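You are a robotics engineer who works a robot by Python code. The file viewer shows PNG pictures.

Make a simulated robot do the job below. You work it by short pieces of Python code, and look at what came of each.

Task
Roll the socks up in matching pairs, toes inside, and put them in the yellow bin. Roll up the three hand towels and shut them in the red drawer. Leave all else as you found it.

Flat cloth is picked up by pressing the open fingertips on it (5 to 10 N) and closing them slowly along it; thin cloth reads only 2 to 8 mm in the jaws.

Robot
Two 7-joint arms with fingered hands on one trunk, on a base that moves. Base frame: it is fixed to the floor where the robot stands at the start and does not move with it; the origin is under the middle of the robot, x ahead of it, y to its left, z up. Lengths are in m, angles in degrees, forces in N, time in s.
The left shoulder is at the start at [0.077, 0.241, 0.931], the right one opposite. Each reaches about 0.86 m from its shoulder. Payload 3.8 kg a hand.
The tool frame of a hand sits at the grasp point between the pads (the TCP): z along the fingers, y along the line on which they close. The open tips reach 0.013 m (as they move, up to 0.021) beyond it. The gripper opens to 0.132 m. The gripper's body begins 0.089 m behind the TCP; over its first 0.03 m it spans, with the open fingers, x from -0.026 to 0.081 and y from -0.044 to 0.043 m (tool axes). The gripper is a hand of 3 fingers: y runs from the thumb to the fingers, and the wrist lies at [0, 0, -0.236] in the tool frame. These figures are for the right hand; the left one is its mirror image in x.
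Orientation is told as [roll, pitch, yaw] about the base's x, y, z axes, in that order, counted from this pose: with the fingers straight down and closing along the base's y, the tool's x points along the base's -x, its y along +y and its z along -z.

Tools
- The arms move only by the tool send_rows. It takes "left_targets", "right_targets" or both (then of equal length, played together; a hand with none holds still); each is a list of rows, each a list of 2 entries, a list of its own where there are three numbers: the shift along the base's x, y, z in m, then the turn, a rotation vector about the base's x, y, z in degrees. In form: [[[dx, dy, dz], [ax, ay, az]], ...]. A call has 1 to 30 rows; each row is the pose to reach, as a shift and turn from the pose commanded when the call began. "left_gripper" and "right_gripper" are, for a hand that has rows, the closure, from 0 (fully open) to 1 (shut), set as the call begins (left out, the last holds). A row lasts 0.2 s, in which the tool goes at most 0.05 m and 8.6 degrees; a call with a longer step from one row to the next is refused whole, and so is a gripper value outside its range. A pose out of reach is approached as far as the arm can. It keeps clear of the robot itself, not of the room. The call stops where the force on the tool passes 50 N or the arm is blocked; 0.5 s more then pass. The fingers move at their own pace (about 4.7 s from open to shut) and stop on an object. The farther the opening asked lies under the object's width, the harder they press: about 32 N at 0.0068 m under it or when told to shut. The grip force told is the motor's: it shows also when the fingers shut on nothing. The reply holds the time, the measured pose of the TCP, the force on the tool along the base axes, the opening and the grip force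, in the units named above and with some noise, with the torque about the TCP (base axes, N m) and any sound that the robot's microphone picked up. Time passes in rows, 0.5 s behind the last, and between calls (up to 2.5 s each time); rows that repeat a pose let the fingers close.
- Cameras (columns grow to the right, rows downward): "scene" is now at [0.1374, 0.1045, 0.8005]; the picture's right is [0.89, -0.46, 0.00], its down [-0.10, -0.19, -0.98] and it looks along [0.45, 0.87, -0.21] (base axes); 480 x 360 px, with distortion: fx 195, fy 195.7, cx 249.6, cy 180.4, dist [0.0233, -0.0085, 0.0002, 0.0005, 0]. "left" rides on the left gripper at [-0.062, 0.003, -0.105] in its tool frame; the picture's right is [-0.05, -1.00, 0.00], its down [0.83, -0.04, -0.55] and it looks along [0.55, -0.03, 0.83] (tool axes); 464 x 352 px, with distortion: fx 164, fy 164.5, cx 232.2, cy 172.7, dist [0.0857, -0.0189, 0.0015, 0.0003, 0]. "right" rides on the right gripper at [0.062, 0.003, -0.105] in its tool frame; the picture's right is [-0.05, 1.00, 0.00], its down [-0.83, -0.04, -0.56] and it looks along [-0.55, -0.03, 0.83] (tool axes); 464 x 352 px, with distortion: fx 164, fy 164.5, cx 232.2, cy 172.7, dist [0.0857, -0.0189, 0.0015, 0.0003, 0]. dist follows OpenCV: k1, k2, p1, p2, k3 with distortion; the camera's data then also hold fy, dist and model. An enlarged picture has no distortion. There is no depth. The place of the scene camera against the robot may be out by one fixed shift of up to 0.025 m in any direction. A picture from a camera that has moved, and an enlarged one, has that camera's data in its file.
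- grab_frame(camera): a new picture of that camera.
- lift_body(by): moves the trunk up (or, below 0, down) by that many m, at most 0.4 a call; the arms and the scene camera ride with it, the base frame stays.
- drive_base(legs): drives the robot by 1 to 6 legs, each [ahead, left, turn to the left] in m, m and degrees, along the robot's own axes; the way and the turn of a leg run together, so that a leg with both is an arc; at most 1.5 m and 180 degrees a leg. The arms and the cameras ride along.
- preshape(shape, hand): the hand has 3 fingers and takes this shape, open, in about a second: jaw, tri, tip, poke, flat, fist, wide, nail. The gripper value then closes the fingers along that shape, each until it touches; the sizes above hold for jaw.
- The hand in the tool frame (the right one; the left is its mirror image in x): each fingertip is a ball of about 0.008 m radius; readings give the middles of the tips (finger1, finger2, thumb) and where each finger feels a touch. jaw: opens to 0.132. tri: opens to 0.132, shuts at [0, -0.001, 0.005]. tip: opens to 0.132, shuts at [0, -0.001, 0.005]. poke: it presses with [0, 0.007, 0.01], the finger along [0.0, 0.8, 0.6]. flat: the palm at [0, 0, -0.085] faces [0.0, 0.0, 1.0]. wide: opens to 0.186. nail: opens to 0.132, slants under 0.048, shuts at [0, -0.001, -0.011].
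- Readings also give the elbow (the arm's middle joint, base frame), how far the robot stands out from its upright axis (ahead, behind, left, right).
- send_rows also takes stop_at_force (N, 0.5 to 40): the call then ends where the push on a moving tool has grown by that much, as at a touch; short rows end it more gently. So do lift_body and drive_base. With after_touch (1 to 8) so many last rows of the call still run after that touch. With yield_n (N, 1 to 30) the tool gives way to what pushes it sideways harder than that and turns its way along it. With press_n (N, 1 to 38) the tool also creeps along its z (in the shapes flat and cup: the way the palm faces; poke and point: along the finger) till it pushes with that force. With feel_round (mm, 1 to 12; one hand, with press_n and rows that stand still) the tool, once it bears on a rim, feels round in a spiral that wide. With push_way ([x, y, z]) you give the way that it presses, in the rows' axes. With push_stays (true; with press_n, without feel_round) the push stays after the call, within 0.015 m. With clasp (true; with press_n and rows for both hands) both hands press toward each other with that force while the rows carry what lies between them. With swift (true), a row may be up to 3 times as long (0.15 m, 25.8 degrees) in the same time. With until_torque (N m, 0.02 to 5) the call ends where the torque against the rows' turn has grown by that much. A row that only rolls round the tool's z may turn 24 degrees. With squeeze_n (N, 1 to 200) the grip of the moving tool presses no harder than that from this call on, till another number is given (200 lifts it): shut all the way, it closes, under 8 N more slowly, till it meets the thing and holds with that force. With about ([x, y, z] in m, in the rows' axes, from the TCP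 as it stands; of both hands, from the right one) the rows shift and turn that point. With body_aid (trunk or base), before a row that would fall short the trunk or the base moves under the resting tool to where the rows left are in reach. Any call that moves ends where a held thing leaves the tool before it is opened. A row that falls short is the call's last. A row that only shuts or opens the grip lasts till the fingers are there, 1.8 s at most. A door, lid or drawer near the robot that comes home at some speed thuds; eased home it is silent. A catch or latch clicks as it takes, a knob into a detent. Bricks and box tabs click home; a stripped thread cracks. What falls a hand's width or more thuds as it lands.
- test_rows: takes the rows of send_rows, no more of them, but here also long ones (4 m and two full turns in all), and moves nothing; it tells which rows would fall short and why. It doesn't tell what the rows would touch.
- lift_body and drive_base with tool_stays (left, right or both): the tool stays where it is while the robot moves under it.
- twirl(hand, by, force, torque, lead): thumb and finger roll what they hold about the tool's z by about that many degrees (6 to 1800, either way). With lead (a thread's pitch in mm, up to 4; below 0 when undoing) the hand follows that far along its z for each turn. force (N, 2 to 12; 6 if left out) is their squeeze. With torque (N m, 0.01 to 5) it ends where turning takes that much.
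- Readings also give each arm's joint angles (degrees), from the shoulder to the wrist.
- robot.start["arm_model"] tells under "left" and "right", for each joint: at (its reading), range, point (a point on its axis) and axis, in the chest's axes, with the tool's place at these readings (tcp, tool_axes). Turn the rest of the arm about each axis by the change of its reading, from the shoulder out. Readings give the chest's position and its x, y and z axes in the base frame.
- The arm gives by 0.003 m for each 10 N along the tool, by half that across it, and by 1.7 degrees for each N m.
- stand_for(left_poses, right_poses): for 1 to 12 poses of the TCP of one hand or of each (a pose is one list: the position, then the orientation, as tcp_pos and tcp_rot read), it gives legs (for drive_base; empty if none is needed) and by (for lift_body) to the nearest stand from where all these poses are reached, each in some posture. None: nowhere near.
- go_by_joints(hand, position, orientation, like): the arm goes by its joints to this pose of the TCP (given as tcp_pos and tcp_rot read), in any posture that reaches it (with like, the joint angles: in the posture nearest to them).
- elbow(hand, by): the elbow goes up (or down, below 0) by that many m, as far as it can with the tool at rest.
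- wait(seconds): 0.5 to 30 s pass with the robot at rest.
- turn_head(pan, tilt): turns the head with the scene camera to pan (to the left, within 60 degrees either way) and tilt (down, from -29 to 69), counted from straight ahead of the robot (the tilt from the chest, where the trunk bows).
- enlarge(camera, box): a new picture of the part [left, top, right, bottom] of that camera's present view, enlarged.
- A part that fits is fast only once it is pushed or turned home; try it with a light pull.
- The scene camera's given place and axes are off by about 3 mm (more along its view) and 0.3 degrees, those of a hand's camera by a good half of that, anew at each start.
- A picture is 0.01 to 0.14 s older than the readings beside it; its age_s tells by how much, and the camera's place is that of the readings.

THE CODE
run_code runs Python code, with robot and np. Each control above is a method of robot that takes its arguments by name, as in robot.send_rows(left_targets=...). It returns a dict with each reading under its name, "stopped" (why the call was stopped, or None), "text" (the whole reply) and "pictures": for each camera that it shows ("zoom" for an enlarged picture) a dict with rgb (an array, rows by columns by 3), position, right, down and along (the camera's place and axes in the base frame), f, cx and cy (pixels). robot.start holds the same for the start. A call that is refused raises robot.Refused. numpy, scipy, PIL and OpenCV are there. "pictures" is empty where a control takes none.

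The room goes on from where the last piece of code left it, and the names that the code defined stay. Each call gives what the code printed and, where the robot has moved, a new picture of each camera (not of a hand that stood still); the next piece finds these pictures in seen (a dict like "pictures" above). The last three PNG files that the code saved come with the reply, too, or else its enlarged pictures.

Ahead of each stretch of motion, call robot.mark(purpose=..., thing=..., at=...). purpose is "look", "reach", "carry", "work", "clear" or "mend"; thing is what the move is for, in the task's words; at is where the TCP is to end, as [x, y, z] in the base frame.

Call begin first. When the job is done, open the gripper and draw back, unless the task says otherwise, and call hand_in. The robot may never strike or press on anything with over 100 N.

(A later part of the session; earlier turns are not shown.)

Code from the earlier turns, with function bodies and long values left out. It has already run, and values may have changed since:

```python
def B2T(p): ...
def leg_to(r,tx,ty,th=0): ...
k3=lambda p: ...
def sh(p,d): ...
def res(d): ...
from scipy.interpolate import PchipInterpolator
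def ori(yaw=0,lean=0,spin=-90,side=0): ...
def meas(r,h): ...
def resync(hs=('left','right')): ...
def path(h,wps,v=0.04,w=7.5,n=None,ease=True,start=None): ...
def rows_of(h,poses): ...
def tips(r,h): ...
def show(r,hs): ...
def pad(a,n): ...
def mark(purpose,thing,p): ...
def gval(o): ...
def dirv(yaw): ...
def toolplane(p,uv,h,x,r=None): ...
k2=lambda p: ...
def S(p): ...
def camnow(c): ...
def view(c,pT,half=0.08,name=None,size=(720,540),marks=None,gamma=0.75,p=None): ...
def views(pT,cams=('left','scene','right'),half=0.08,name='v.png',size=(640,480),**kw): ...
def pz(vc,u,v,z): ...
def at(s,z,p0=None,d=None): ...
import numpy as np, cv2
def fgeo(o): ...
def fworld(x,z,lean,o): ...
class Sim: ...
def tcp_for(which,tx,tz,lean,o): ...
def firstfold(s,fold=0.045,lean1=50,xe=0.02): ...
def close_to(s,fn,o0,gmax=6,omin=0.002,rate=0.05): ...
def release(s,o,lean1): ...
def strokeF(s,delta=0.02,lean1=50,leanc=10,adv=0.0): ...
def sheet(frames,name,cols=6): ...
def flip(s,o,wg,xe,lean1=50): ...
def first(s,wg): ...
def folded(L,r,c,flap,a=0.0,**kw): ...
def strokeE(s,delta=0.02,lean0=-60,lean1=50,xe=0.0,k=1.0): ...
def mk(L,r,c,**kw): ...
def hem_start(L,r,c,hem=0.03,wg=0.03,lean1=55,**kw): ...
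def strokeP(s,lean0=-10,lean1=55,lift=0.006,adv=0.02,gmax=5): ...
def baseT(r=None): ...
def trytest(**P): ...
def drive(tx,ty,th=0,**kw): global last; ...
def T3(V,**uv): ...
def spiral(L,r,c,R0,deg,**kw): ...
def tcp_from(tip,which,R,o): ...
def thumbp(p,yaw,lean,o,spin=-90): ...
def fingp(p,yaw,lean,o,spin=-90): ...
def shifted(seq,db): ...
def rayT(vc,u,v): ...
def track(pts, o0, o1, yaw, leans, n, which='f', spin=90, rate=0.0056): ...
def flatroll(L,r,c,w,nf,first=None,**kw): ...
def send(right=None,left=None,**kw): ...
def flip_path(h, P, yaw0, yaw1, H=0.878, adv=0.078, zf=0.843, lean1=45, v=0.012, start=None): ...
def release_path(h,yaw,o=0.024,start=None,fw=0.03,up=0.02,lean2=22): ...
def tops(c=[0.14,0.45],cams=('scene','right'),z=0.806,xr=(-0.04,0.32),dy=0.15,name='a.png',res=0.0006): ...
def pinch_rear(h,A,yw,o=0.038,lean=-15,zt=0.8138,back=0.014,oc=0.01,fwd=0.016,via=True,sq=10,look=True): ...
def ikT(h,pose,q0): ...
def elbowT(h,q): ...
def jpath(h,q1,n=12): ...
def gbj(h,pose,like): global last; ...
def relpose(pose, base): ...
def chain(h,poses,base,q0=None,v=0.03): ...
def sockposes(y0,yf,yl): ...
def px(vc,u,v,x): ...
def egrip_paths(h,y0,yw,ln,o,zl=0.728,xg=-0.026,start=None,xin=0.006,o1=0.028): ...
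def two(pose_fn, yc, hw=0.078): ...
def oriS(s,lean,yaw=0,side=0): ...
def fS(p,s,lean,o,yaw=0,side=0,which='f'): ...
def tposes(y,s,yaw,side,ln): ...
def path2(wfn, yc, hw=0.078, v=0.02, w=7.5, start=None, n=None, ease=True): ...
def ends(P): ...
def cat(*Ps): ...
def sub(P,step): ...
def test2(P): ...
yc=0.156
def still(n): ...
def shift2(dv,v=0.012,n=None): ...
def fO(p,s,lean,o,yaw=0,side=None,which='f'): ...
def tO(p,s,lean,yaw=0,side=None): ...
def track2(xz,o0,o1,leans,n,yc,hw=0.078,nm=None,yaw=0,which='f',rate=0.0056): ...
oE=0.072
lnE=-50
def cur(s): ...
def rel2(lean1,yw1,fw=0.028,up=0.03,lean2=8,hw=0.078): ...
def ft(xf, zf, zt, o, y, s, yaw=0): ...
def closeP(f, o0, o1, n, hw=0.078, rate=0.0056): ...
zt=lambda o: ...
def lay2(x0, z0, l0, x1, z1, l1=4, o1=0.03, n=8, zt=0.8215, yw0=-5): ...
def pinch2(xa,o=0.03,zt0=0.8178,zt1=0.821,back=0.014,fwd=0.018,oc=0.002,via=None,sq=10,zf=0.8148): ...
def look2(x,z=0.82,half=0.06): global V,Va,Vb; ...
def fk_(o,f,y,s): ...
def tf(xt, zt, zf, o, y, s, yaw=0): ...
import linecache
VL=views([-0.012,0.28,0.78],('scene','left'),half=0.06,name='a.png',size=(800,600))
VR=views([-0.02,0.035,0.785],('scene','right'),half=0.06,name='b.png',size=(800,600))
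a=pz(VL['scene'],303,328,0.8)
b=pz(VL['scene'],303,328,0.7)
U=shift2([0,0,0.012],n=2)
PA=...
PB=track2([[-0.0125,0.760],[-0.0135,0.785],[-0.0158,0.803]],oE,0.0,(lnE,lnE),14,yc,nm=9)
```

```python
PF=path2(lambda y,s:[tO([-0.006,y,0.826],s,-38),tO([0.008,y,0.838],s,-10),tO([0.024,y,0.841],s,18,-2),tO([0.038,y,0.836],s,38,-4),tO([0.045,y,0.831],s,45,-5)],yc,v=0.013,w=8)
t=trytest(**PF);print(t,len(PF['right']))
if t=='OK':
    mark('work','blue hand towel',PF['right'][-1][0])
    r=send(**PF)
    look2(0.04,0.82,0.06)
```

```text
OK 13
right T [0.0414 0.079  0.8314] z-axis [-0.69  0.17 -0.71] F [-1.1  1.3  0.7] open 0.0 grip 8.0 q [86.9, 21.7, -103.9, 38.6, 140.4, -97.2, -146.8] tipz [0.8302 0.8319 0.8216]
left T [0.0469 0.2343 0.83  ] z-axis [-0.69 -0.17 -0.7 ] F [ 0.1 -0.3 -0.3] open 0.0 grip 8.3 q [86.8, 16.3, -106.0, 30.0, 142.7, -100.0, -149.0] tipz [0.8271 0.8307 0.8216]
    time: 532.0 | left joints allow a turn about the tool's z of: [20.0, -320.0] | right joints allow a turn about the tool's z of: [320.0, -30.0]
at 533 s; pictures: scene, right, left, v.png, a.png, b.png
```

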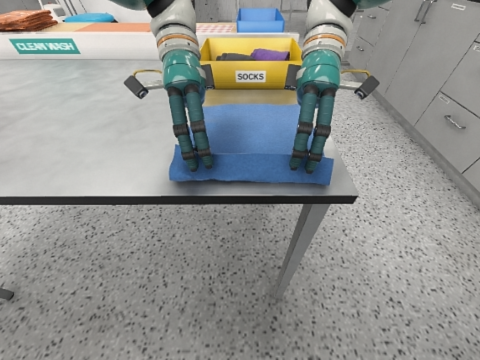

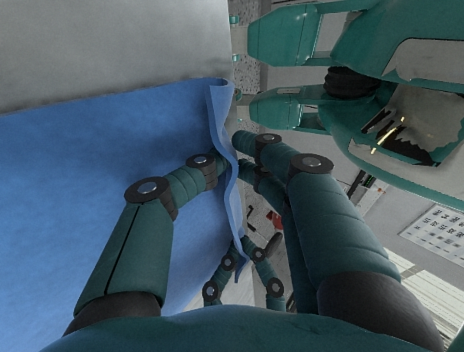

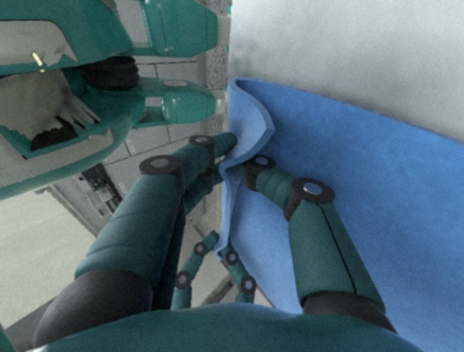

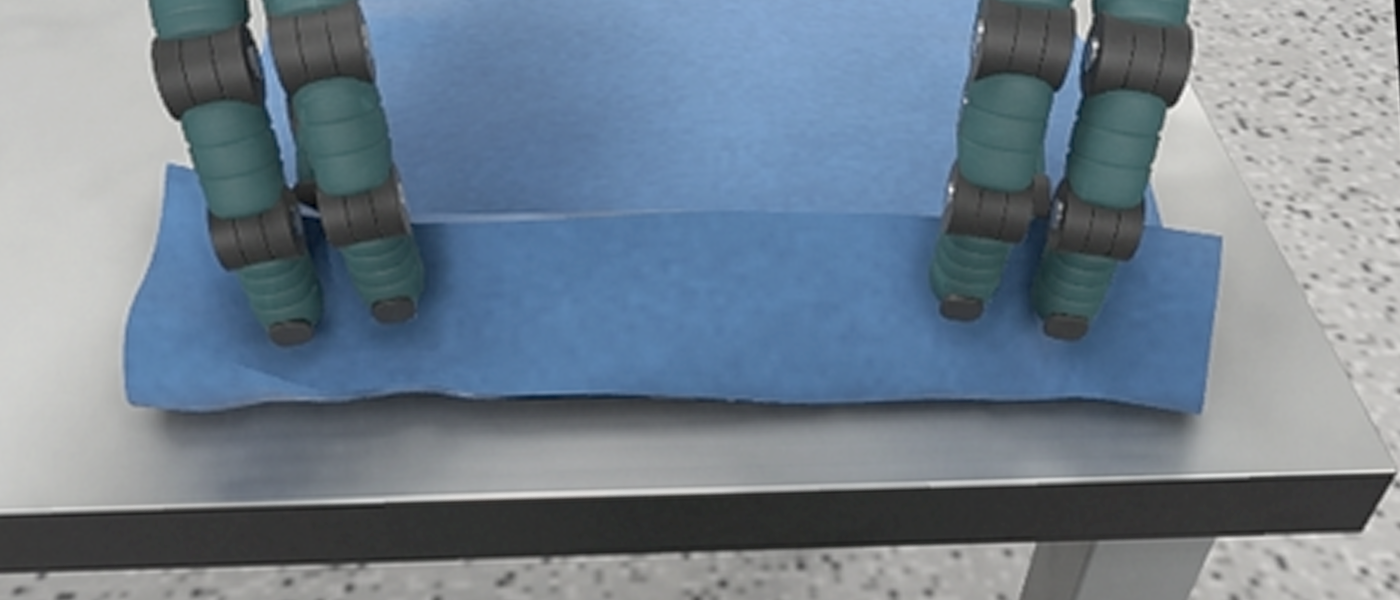

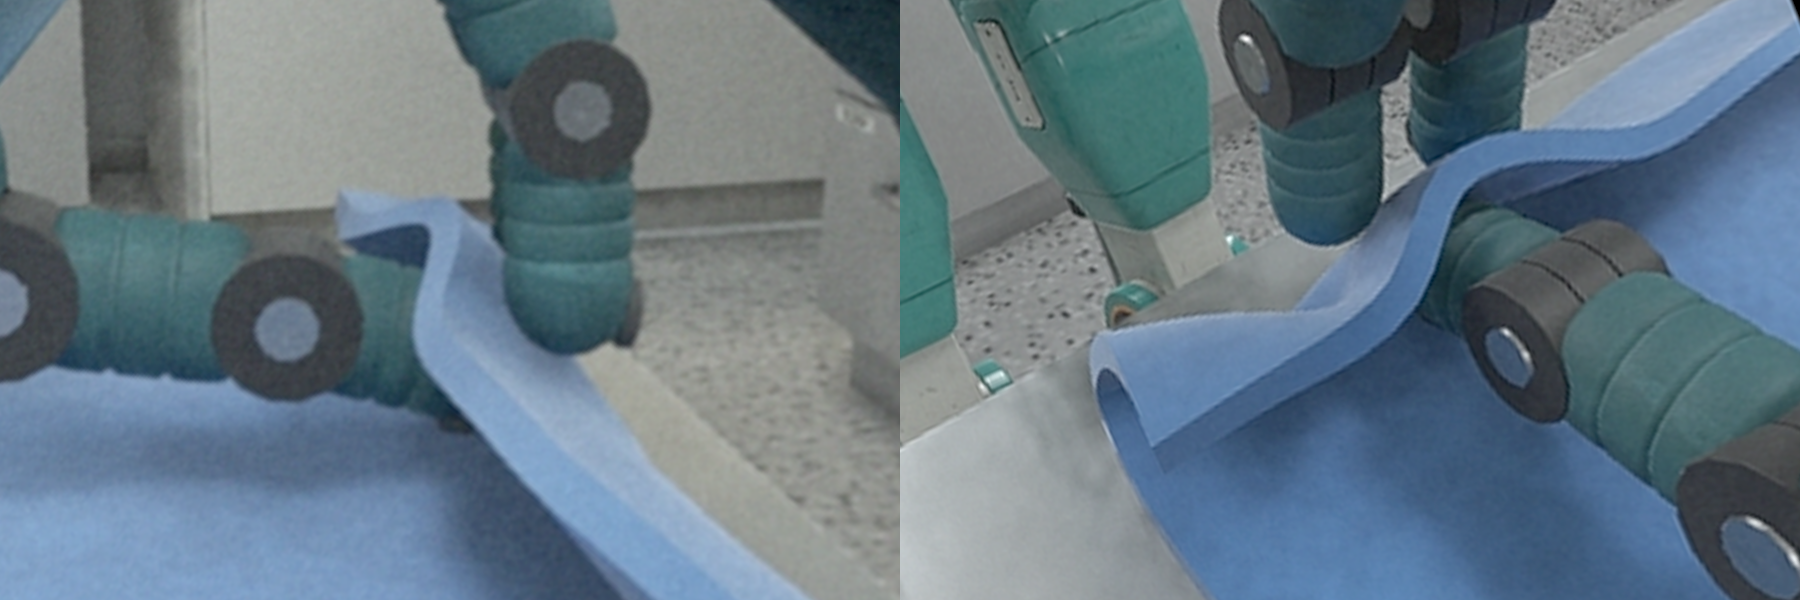

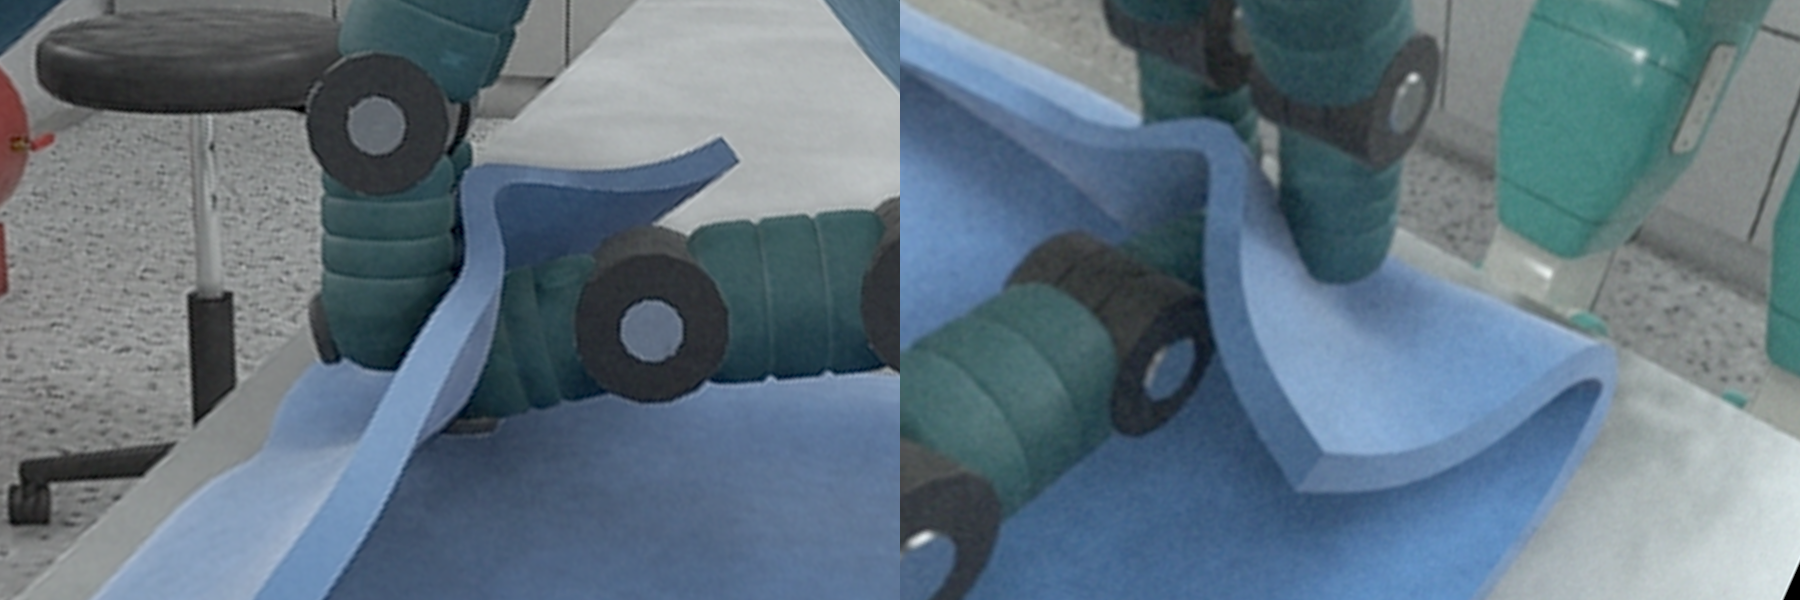

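```python
PL=lay2(0.037,0.831,45,0.052,0.8215)
PU=path2(lambda y,s:[fO([0.05,y,0.836],s,-3,0.03)],yc,v=0.01,start=ends(PL))
t=trytest(**cat(PL,PU));print(t)
if t=='OK':
    r=send(**cat(PL,PU),rg=gval(0.03),lg=gval(0.03))
    look2(0.04,0.815,0.06)
    tops([0.12,0.156],('right','left'),z=0.812,xr=(-0.03,0.2),dy=0.16,name='v.png',res=0.0004)
```

```text
OK
right T [0.0703 0.0784 0.843 ] z-axis [ 0.05  0.11 -0.99] F [-0.9  0.7  0.5] open 0.0308 grip 0.1 q [105.0, 43.2, -113.6, 98.9, 98.4, -45.7, -109.1] tipz [0.8348 0.8378 0.8411]
left T [0.0755 0.2348 0.841 ] z-axis [ 0.05 -0.11 -0.99] F [ 0.7 -0.1 -0.6] open 0.0301 grip 0.1 q [105.1, 40.3, -113.3, 96.0, 100.2, -46.2, -109.7] tipz [0.8332 0.8362 0.838 ]
    time: 535.5 | left joints allow a turn about the tool's z of: [60.0, -310.0] | right joints allow a turn about the tool's z of: [310.0, -60.0]
at 536 s; pictures: scene, right, left, a.png, b.png, v.png
```

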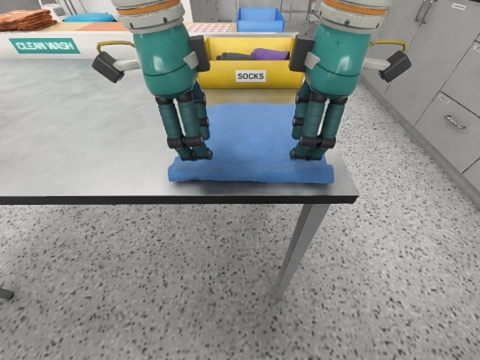

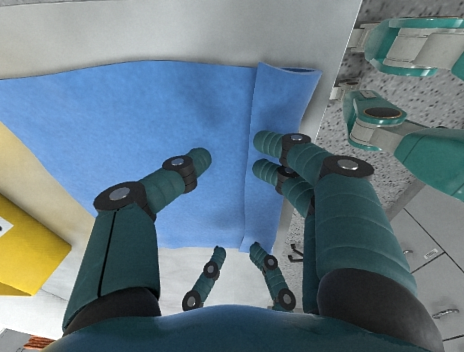

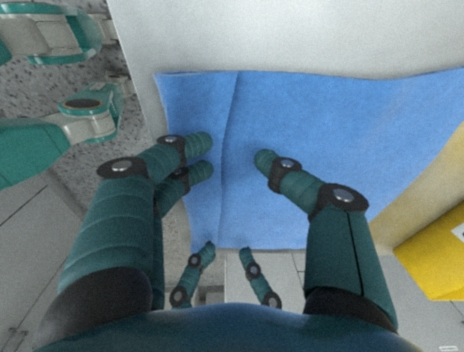

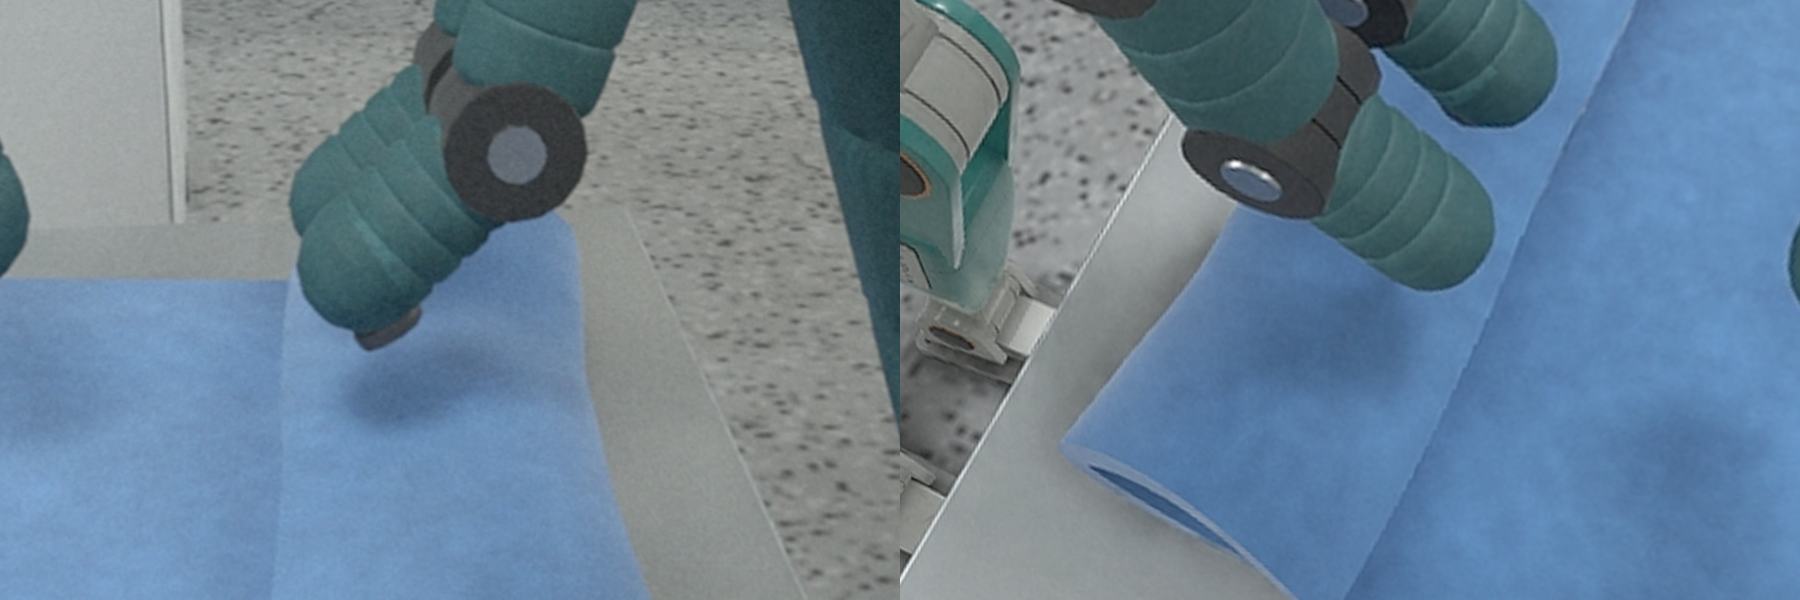

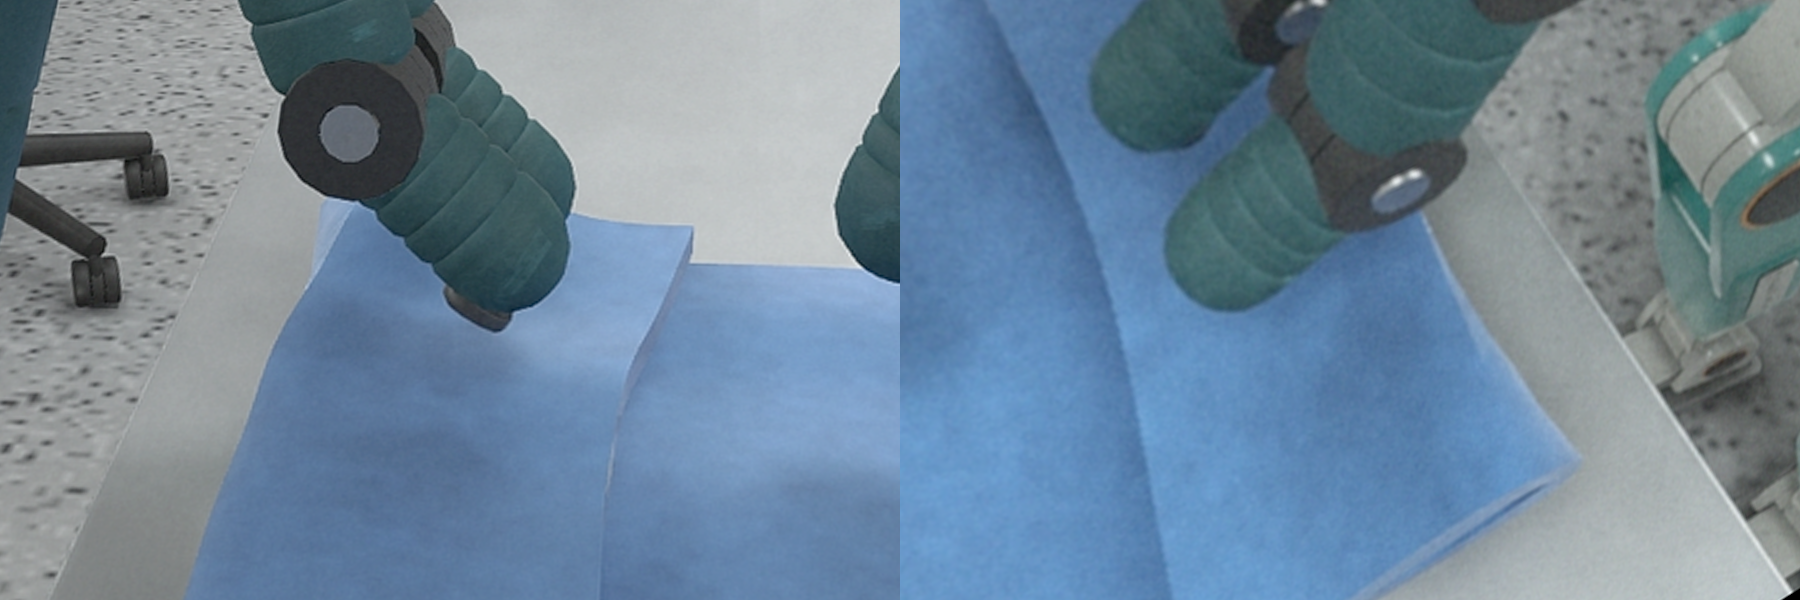

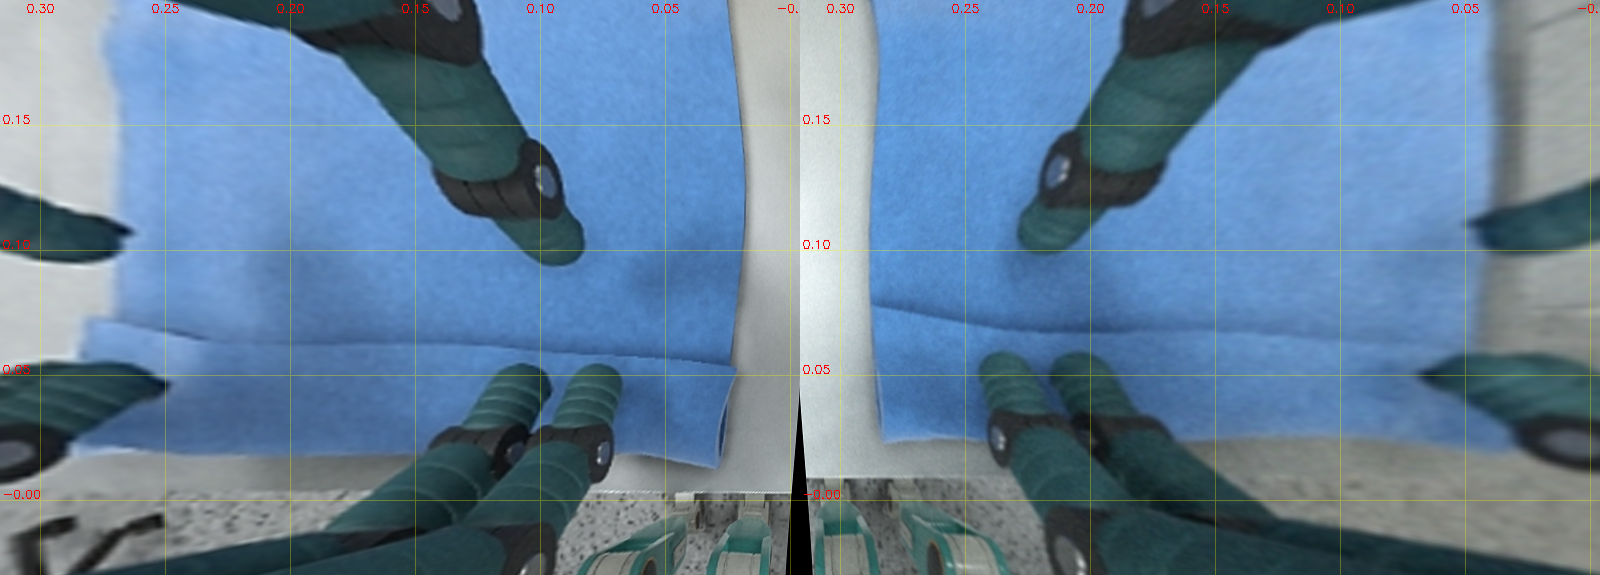

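```python
def tT(x,z,l,o): return lambda y,s:fO([x,y,z],s,l,o,which='t')
def edge_grip(xt,zt,o0=0.06,oc=0.0,xe=0.005,zf_end=0.806,xf_end=-0.0128,sq=7,dxs={-1:0,1:0},via=None,go=True):
    # thumbs come down on the packet at xt, draw it back to xe, fingers close from below
    W=lambda y,s:(via(y,s) if via else [])+[fO([-0.004,y,zt+0.022],s,-13,o0),fO([xt+dxs[s]+0.002,y,zt+0.03],s,-26,o0,which='t'),fO([xt+dxs[s],y,zt+0.014],s,-38,o0,which='t'),fO([xt+dxs[s],y,zt],s,-41,o0,which='t')]
    A=path2(W,yc,v=0.018)
    n=int(np.ceil((o0-oc)/0.0056))+2;d=oc+0.0165
    xl,zl=xf_end+d*np.cos(np.radians(50)),zf_end+d*np.sin(np.radians(50))
    def f(o,fr,y,s):
        K=np.array([[0,xt+dxs[s],zt,-41],[4,xe+0.002,zt,-46],[n-5.5,xe-0.001,zt,-50],[n-2,xl,zl,-50],[n,xl,zl+0.0005,-50]]);x,z,l=PchipInterpolator(K[:,0],K[:,1:])(fr*n)
        return fO([x,y,z],s,l,o,which='t')
    B=closeP(f,o0,oc,n)
    return A,B
A,B=edge_grip(0.042,0.8162)
def fing(P,os):
    for (p,R),o in zip(P,os): print((p+R@np.array([0,o/2+0.008,0.005])).round(3),(p+R@np.array([0,-o/2-0.009,0.004])).round(3))
fing(A['right'],[min(0.06,0.03+0.0056*(i+1)) for i in range(len(A['right']))]);print()
fing(B['right'],[max(0,0.06-0.0056*(i+1)) for i in range(len(B['right']))])
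print(test2(cat(A,B)))
```

```text
[0.035 0.078 0.84 ] [0.088 0.078 0.845]
[0.017 0.078 0.842] [0.074 0.078 0.852]
[-0.001  0.078  0.84 ] [0.061 0.078 0.855]
[-0.018  0.078  0.828] [0.047 0.078 0.852]
[-0.026  0.078  0.81 ] [0.04  0.078 0.845]
[-0.023  0.078  0.793] [0.04  0.078 0.836]
[-0.02   0.078  0.775] [0.039 0.078 0.824]
[-0.018  0.078  0.765] [0.039 0.078 0.817]

[-0.025  0.078  0.768] [0.027 0.078 0.817]
[-0.031  0.078  0.77 ] [0.016 0.078 0.817]
[-0.034  0.078  0.773] [0.008 0.078 0.817]
[-0.033  0.078  0.777] [0.004 0.078 0.817]
[-0.029  0.078  0.78 ] [0.003 0.078 0.817]
[-0.025  0.078  0.783] [0.003 0.078 0.817]
[-0.022  0.078  0.787] [0.002 0.078 0.817]
[-0.019  0.078  0.791] [0.001 0.078 0.817]
[-0.018  0.078  0.796] [-0.002  0.078  0.817]
[-0.017  0.078  0.802] [-0.004  0.078  0.818]
[-0.015  0.078  0.805] [-0.005  0.078  0.819]
[-0.015  0.078  0.806] [-0.005  0.078  0.819]
[-0.015  0.078  0.806] [-0.005  0.078  0.82 ]
OK
at 536 s; pictures: scene
```

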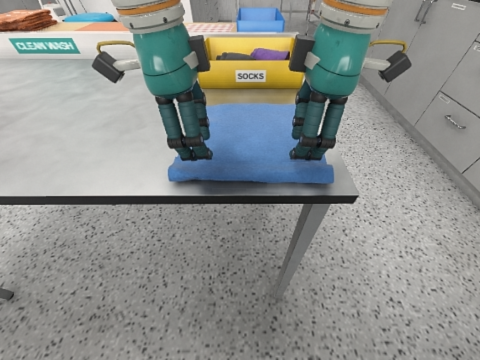

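```python
mark('reach','blue hand towel',B['right'][-1][0])
r=send(**A,rg=gval(0.06),lg=gval(0.06))
r=send(**B,rg=1.0,lg=1.0,squeeze_n=7)
look2(-0.005,0.812,0.06)
```

```text
right T [0.0072 0.0783 0.7946] z-axis [ 0.66  0.11 -0.75] F [-0.8  0.4  0.9] open 0.06 grip 0.0 q [91.2, 35.7, -122.1, 127.1, 14.0, -76.5, -41.5] tipz [0.7647 0.767  0.8176]
left T [0.0128 0.2348 0.793 ] z-axis [ 0.65 -0.11 -0.75] F [ 0.4 -0.   0.6] open 0.0605 grip 0.0 q [93.6, 32.0, -122.7, 124.6, 17.0, -75.3, -39.5] tipz [0.7636 0.7656 0.8172]
    time: 537.7 | left joints allow a turn about the tool's z of: [170.0, -320.0] | right joints allow a turn about the tool's z of: [320.0, -160.0]
right T [-0.0137  0.0792  0.8162] z-axis [ 0.76  0.11 -0.64] F [-0.5  1.2  0.2] open 0.0 grip 6.9 q [88.9, 31.6, -124.4, 132.1, 6.2, -92.1, -37.7] tipz [0.8065 0.8068 0.8223]
left T [-0.0078  0.2345  0.814 ] z-axis [ 0.76 -0.11 -0.64] F [ 0.2 -1.2  0.2] open 0.0 grip 5.2 q [91.8, 27.9, -124.8, 129.7, 10.4, -90.6, -35.5] tipz [0.8037 0.8047 0.8182]
    time: 540.8 | left joints allow a turn about the tool's z of: [170.0, -330.0] | right joints allow a turn about the tool's z of: [330.0, -170.0]
at 541 s; pictures: scene, right, left, v.png, a.png, b.png
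```

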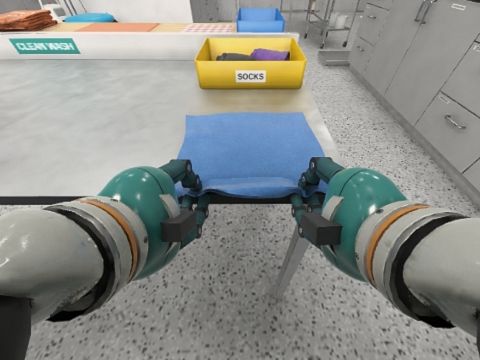

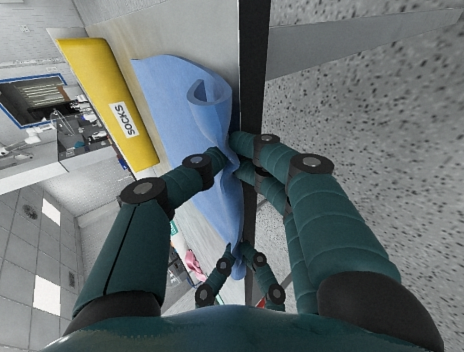

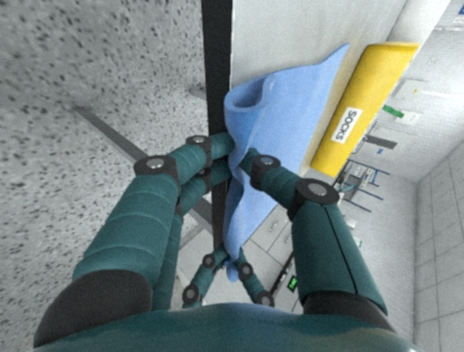

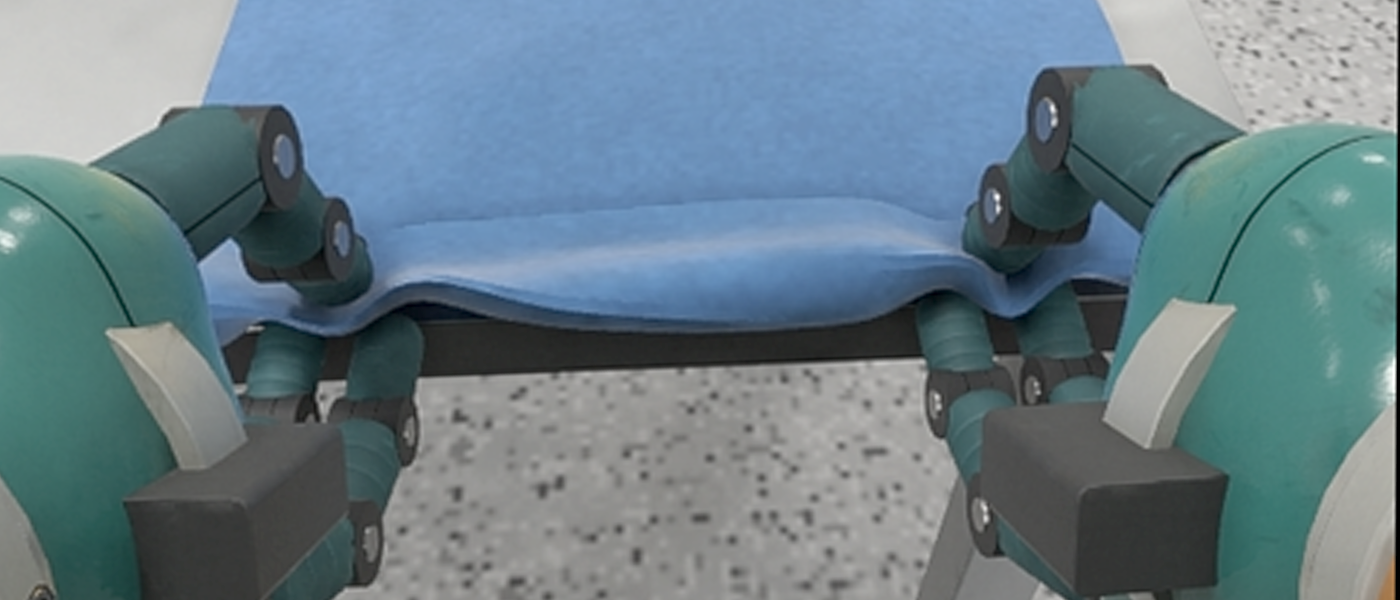

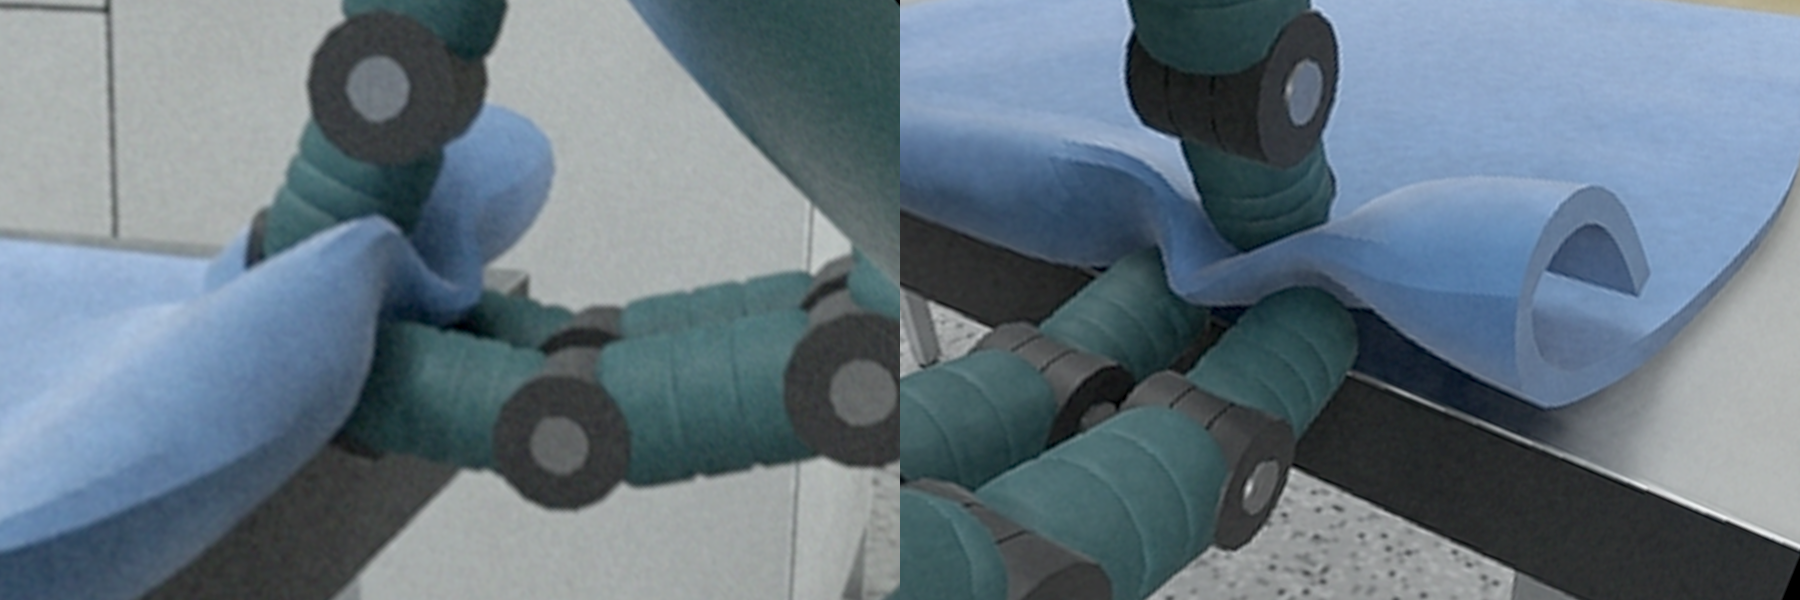

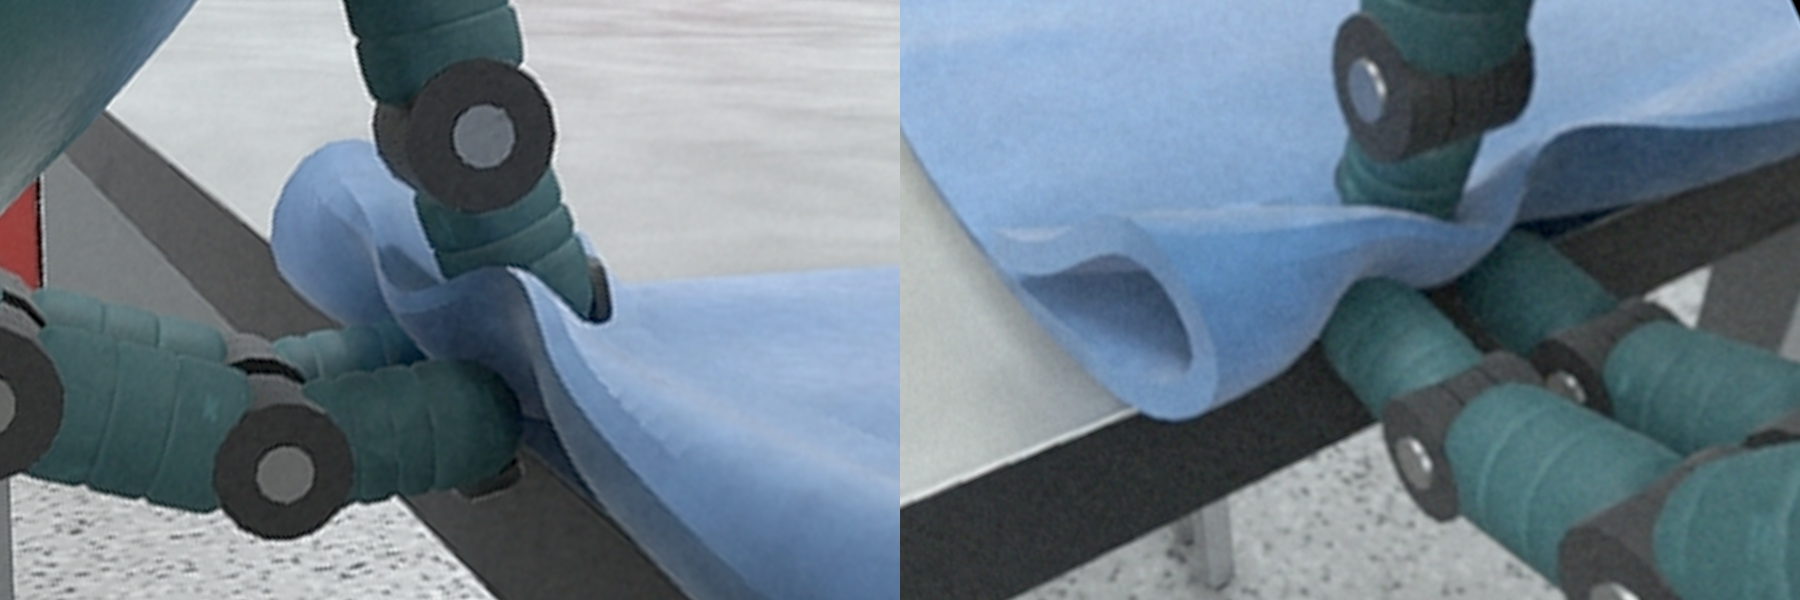

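```python
PF=path2(lambda y,s:[tO([-0.004,y,0.829],s,-38),tO([0.009,y,0.840],s,-10),tO([0.025,y,0.843],s,18,-2),tO([0.039,y,0.838],s,38,-4),tO([0.046,y,0.832],s,44,-5)],yc,v=0.013,w=8)
t=trytest(**PF);print(t,len(PF['right']))
if t=='OK':
    mark('work','blue hand towel',PF['right'][-1][0])
    r=send(**PF)
    look2(0.04,0.82,0.06)
```

```text
OK 13
right T [0.0427 0.0784 0.8325] z-axis [-0.68  0.16 -0.72] F [-1.3  2.6  0.7] open 0.0 grip 6.6 q [87.2, 22.2, -103.4, 39.9, 139.4, -96.5, -146.7] tipz [0.8325 0.8345 0.8248]
left T [0.0482 0.2343 0.8321] z-axis [-0.68 -0.17 -0.71] F [ 0.  -1.5  0.4] open 0.0 grip 7.2 q [86.5, 17.9, -101.9, 32.8, 138.7, -99.1, -147.2] tipz [0.8316 0.834  0.8234]
    time: 543.9 | left joints allow a turn about the tool's z of: [30.0, -320.0] | right joints allow a turn about the tool's z of: [320.0, -30.0]
at 544 s; pictures: scene, right, left, v.png, a.png, b.png
```

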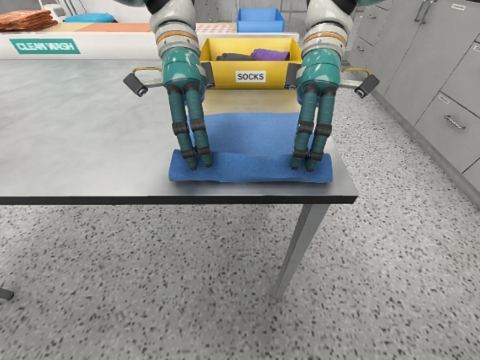

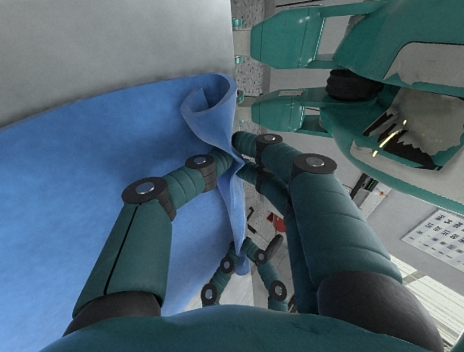

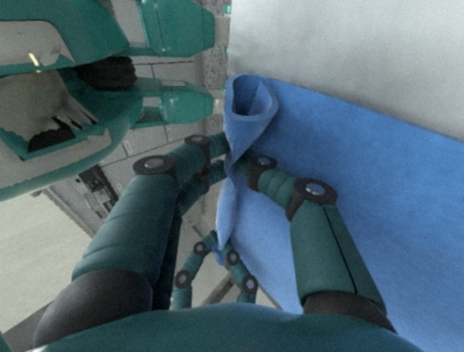

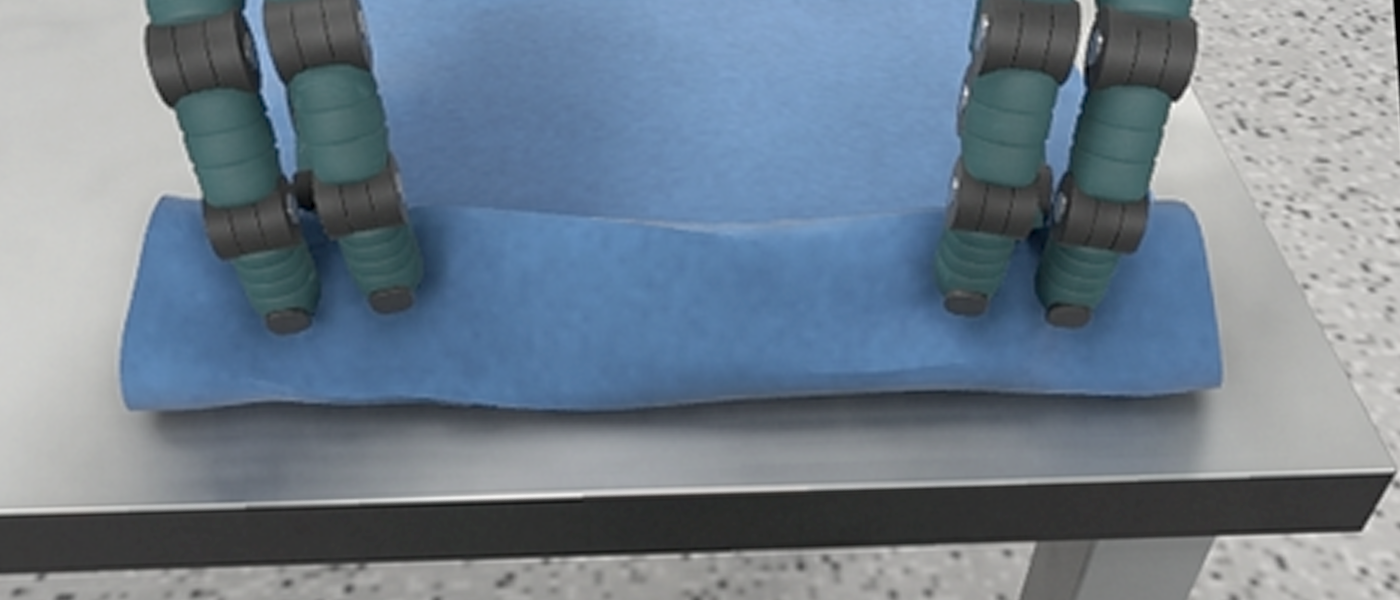

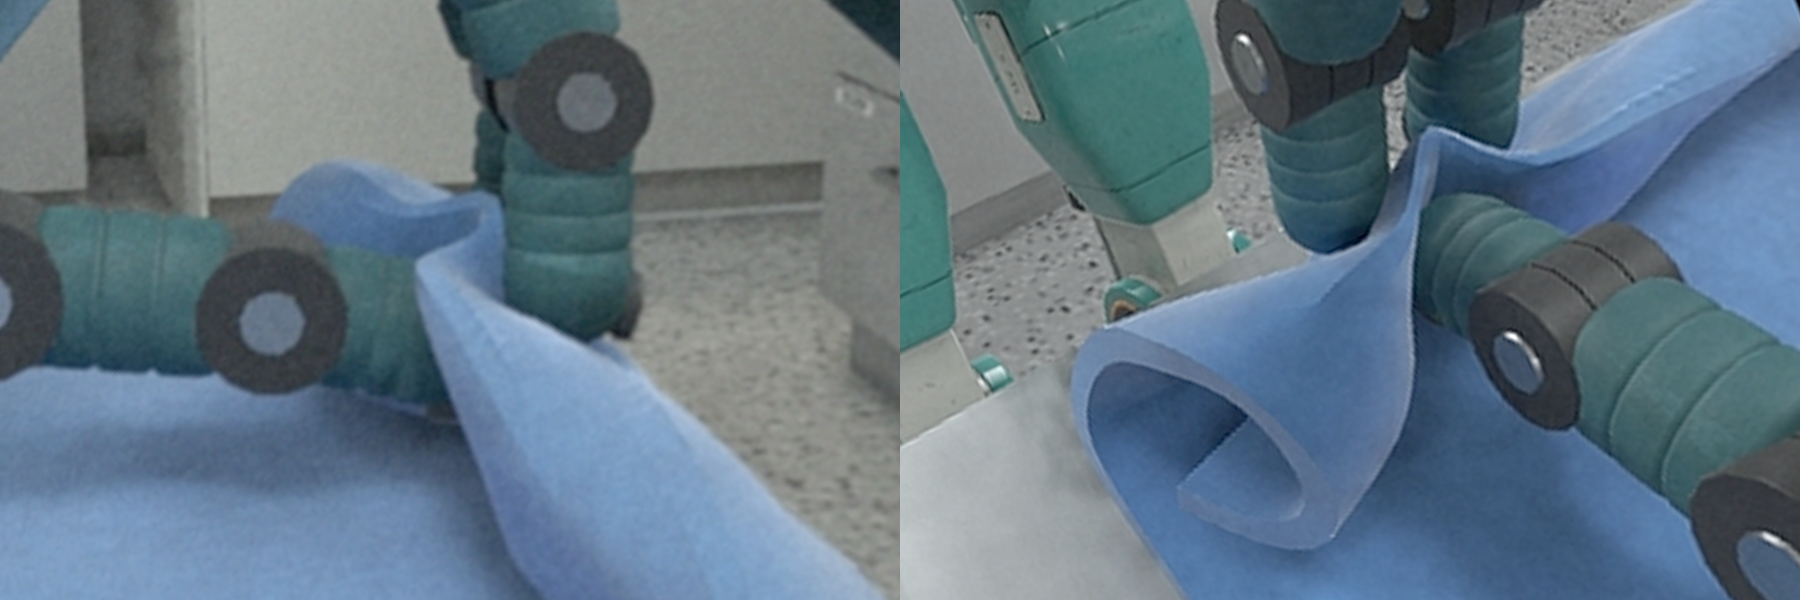

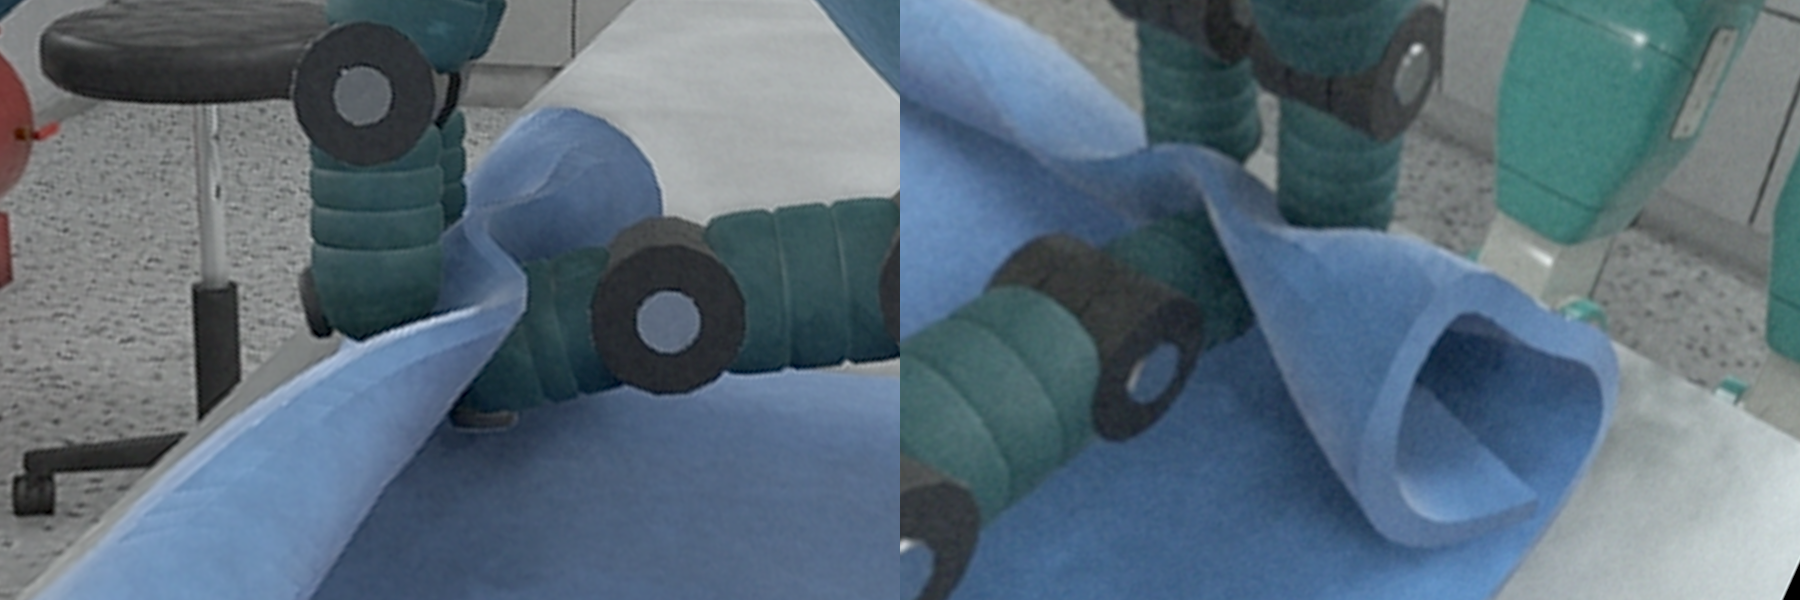

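```python
PL=lay2(0.038,0.8325,44,0.053,0.8255,o1=0.034)
t=trytest(**PL);print(t)
if t=='OK':
    r=send(**PL,rg=gval(0.034),lg=gval(0.034))
    if r['right_opening']>0.031 and r['left_opening']>0.031:
        PU=path2(lambda y,s:[fO([0.051,y,0.846],s,-3,0.034)],yc,v=0.01)
        r=send(**PU)
    look2(0.04,0.815,0.06)
    tops([0.12,0.156],('right','left'),z=0.815,xr=(-0.03,0.22),dy=0.16,name='v.png',res=0.0004)
```

```text
OK
right T [0.0754 0.0763 0.8284] z-axis [-0.07  0.11 -0.99] F [-1.2  0.7  1. ] open 0.0338 grip 0.1 q [100.0, 40.9, -109.7, 89.1, 108.4, -52.4, -120.9] tipz [0.8241 0.8268 0.8226]
left T [0.0807 0.2343 0.8273] z-axis [-0.07 -0.1  -0.99] F [ 0.6  0.4 -0.5] open 0.0359 grip 0.0 q [100.5, 37.8, -109.8, 86.1, 110.0, -52.7, -121.1] tipz [0.8227 0.8261 0.8215]
    time: 546.1 | left joints allow a turn about the tool's z of: [50.0, -320.0] | right joints allow a turn about the tool's z of: [320.0, -50.0]
right T [0.0723 0.0768 0.852 ] z-axis [ 0.06  0.1  -0.99] F [-1.3  0.7  0.6] open 0.0338 grip 0.0 q [105.6, 43.5, -113.3, 98.8, 99.4, -46.9, -110.0] tipz [0.8446 0.8471 0.8495]
left T [0.0782 0.235  0.8505] z-axis [ 0.05 -0.1  -0.99] F [ 0.6  0.1 -0.4] open 0.0359 grip 0.1 q [105.4, 40.8, -112.6, 95.8, 101.2, -47.3, -110.5] tipz [0.8428 0.8463 0.8478]
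    time: 547.3 | left joints allow a turn about the tool's z of: [60.0, -310.0] | right joints allow a turn about the tool's z of: [310.0, -60.0]
at 547 s; pictures: scene, right, left, a.png, b.png, v.png
```

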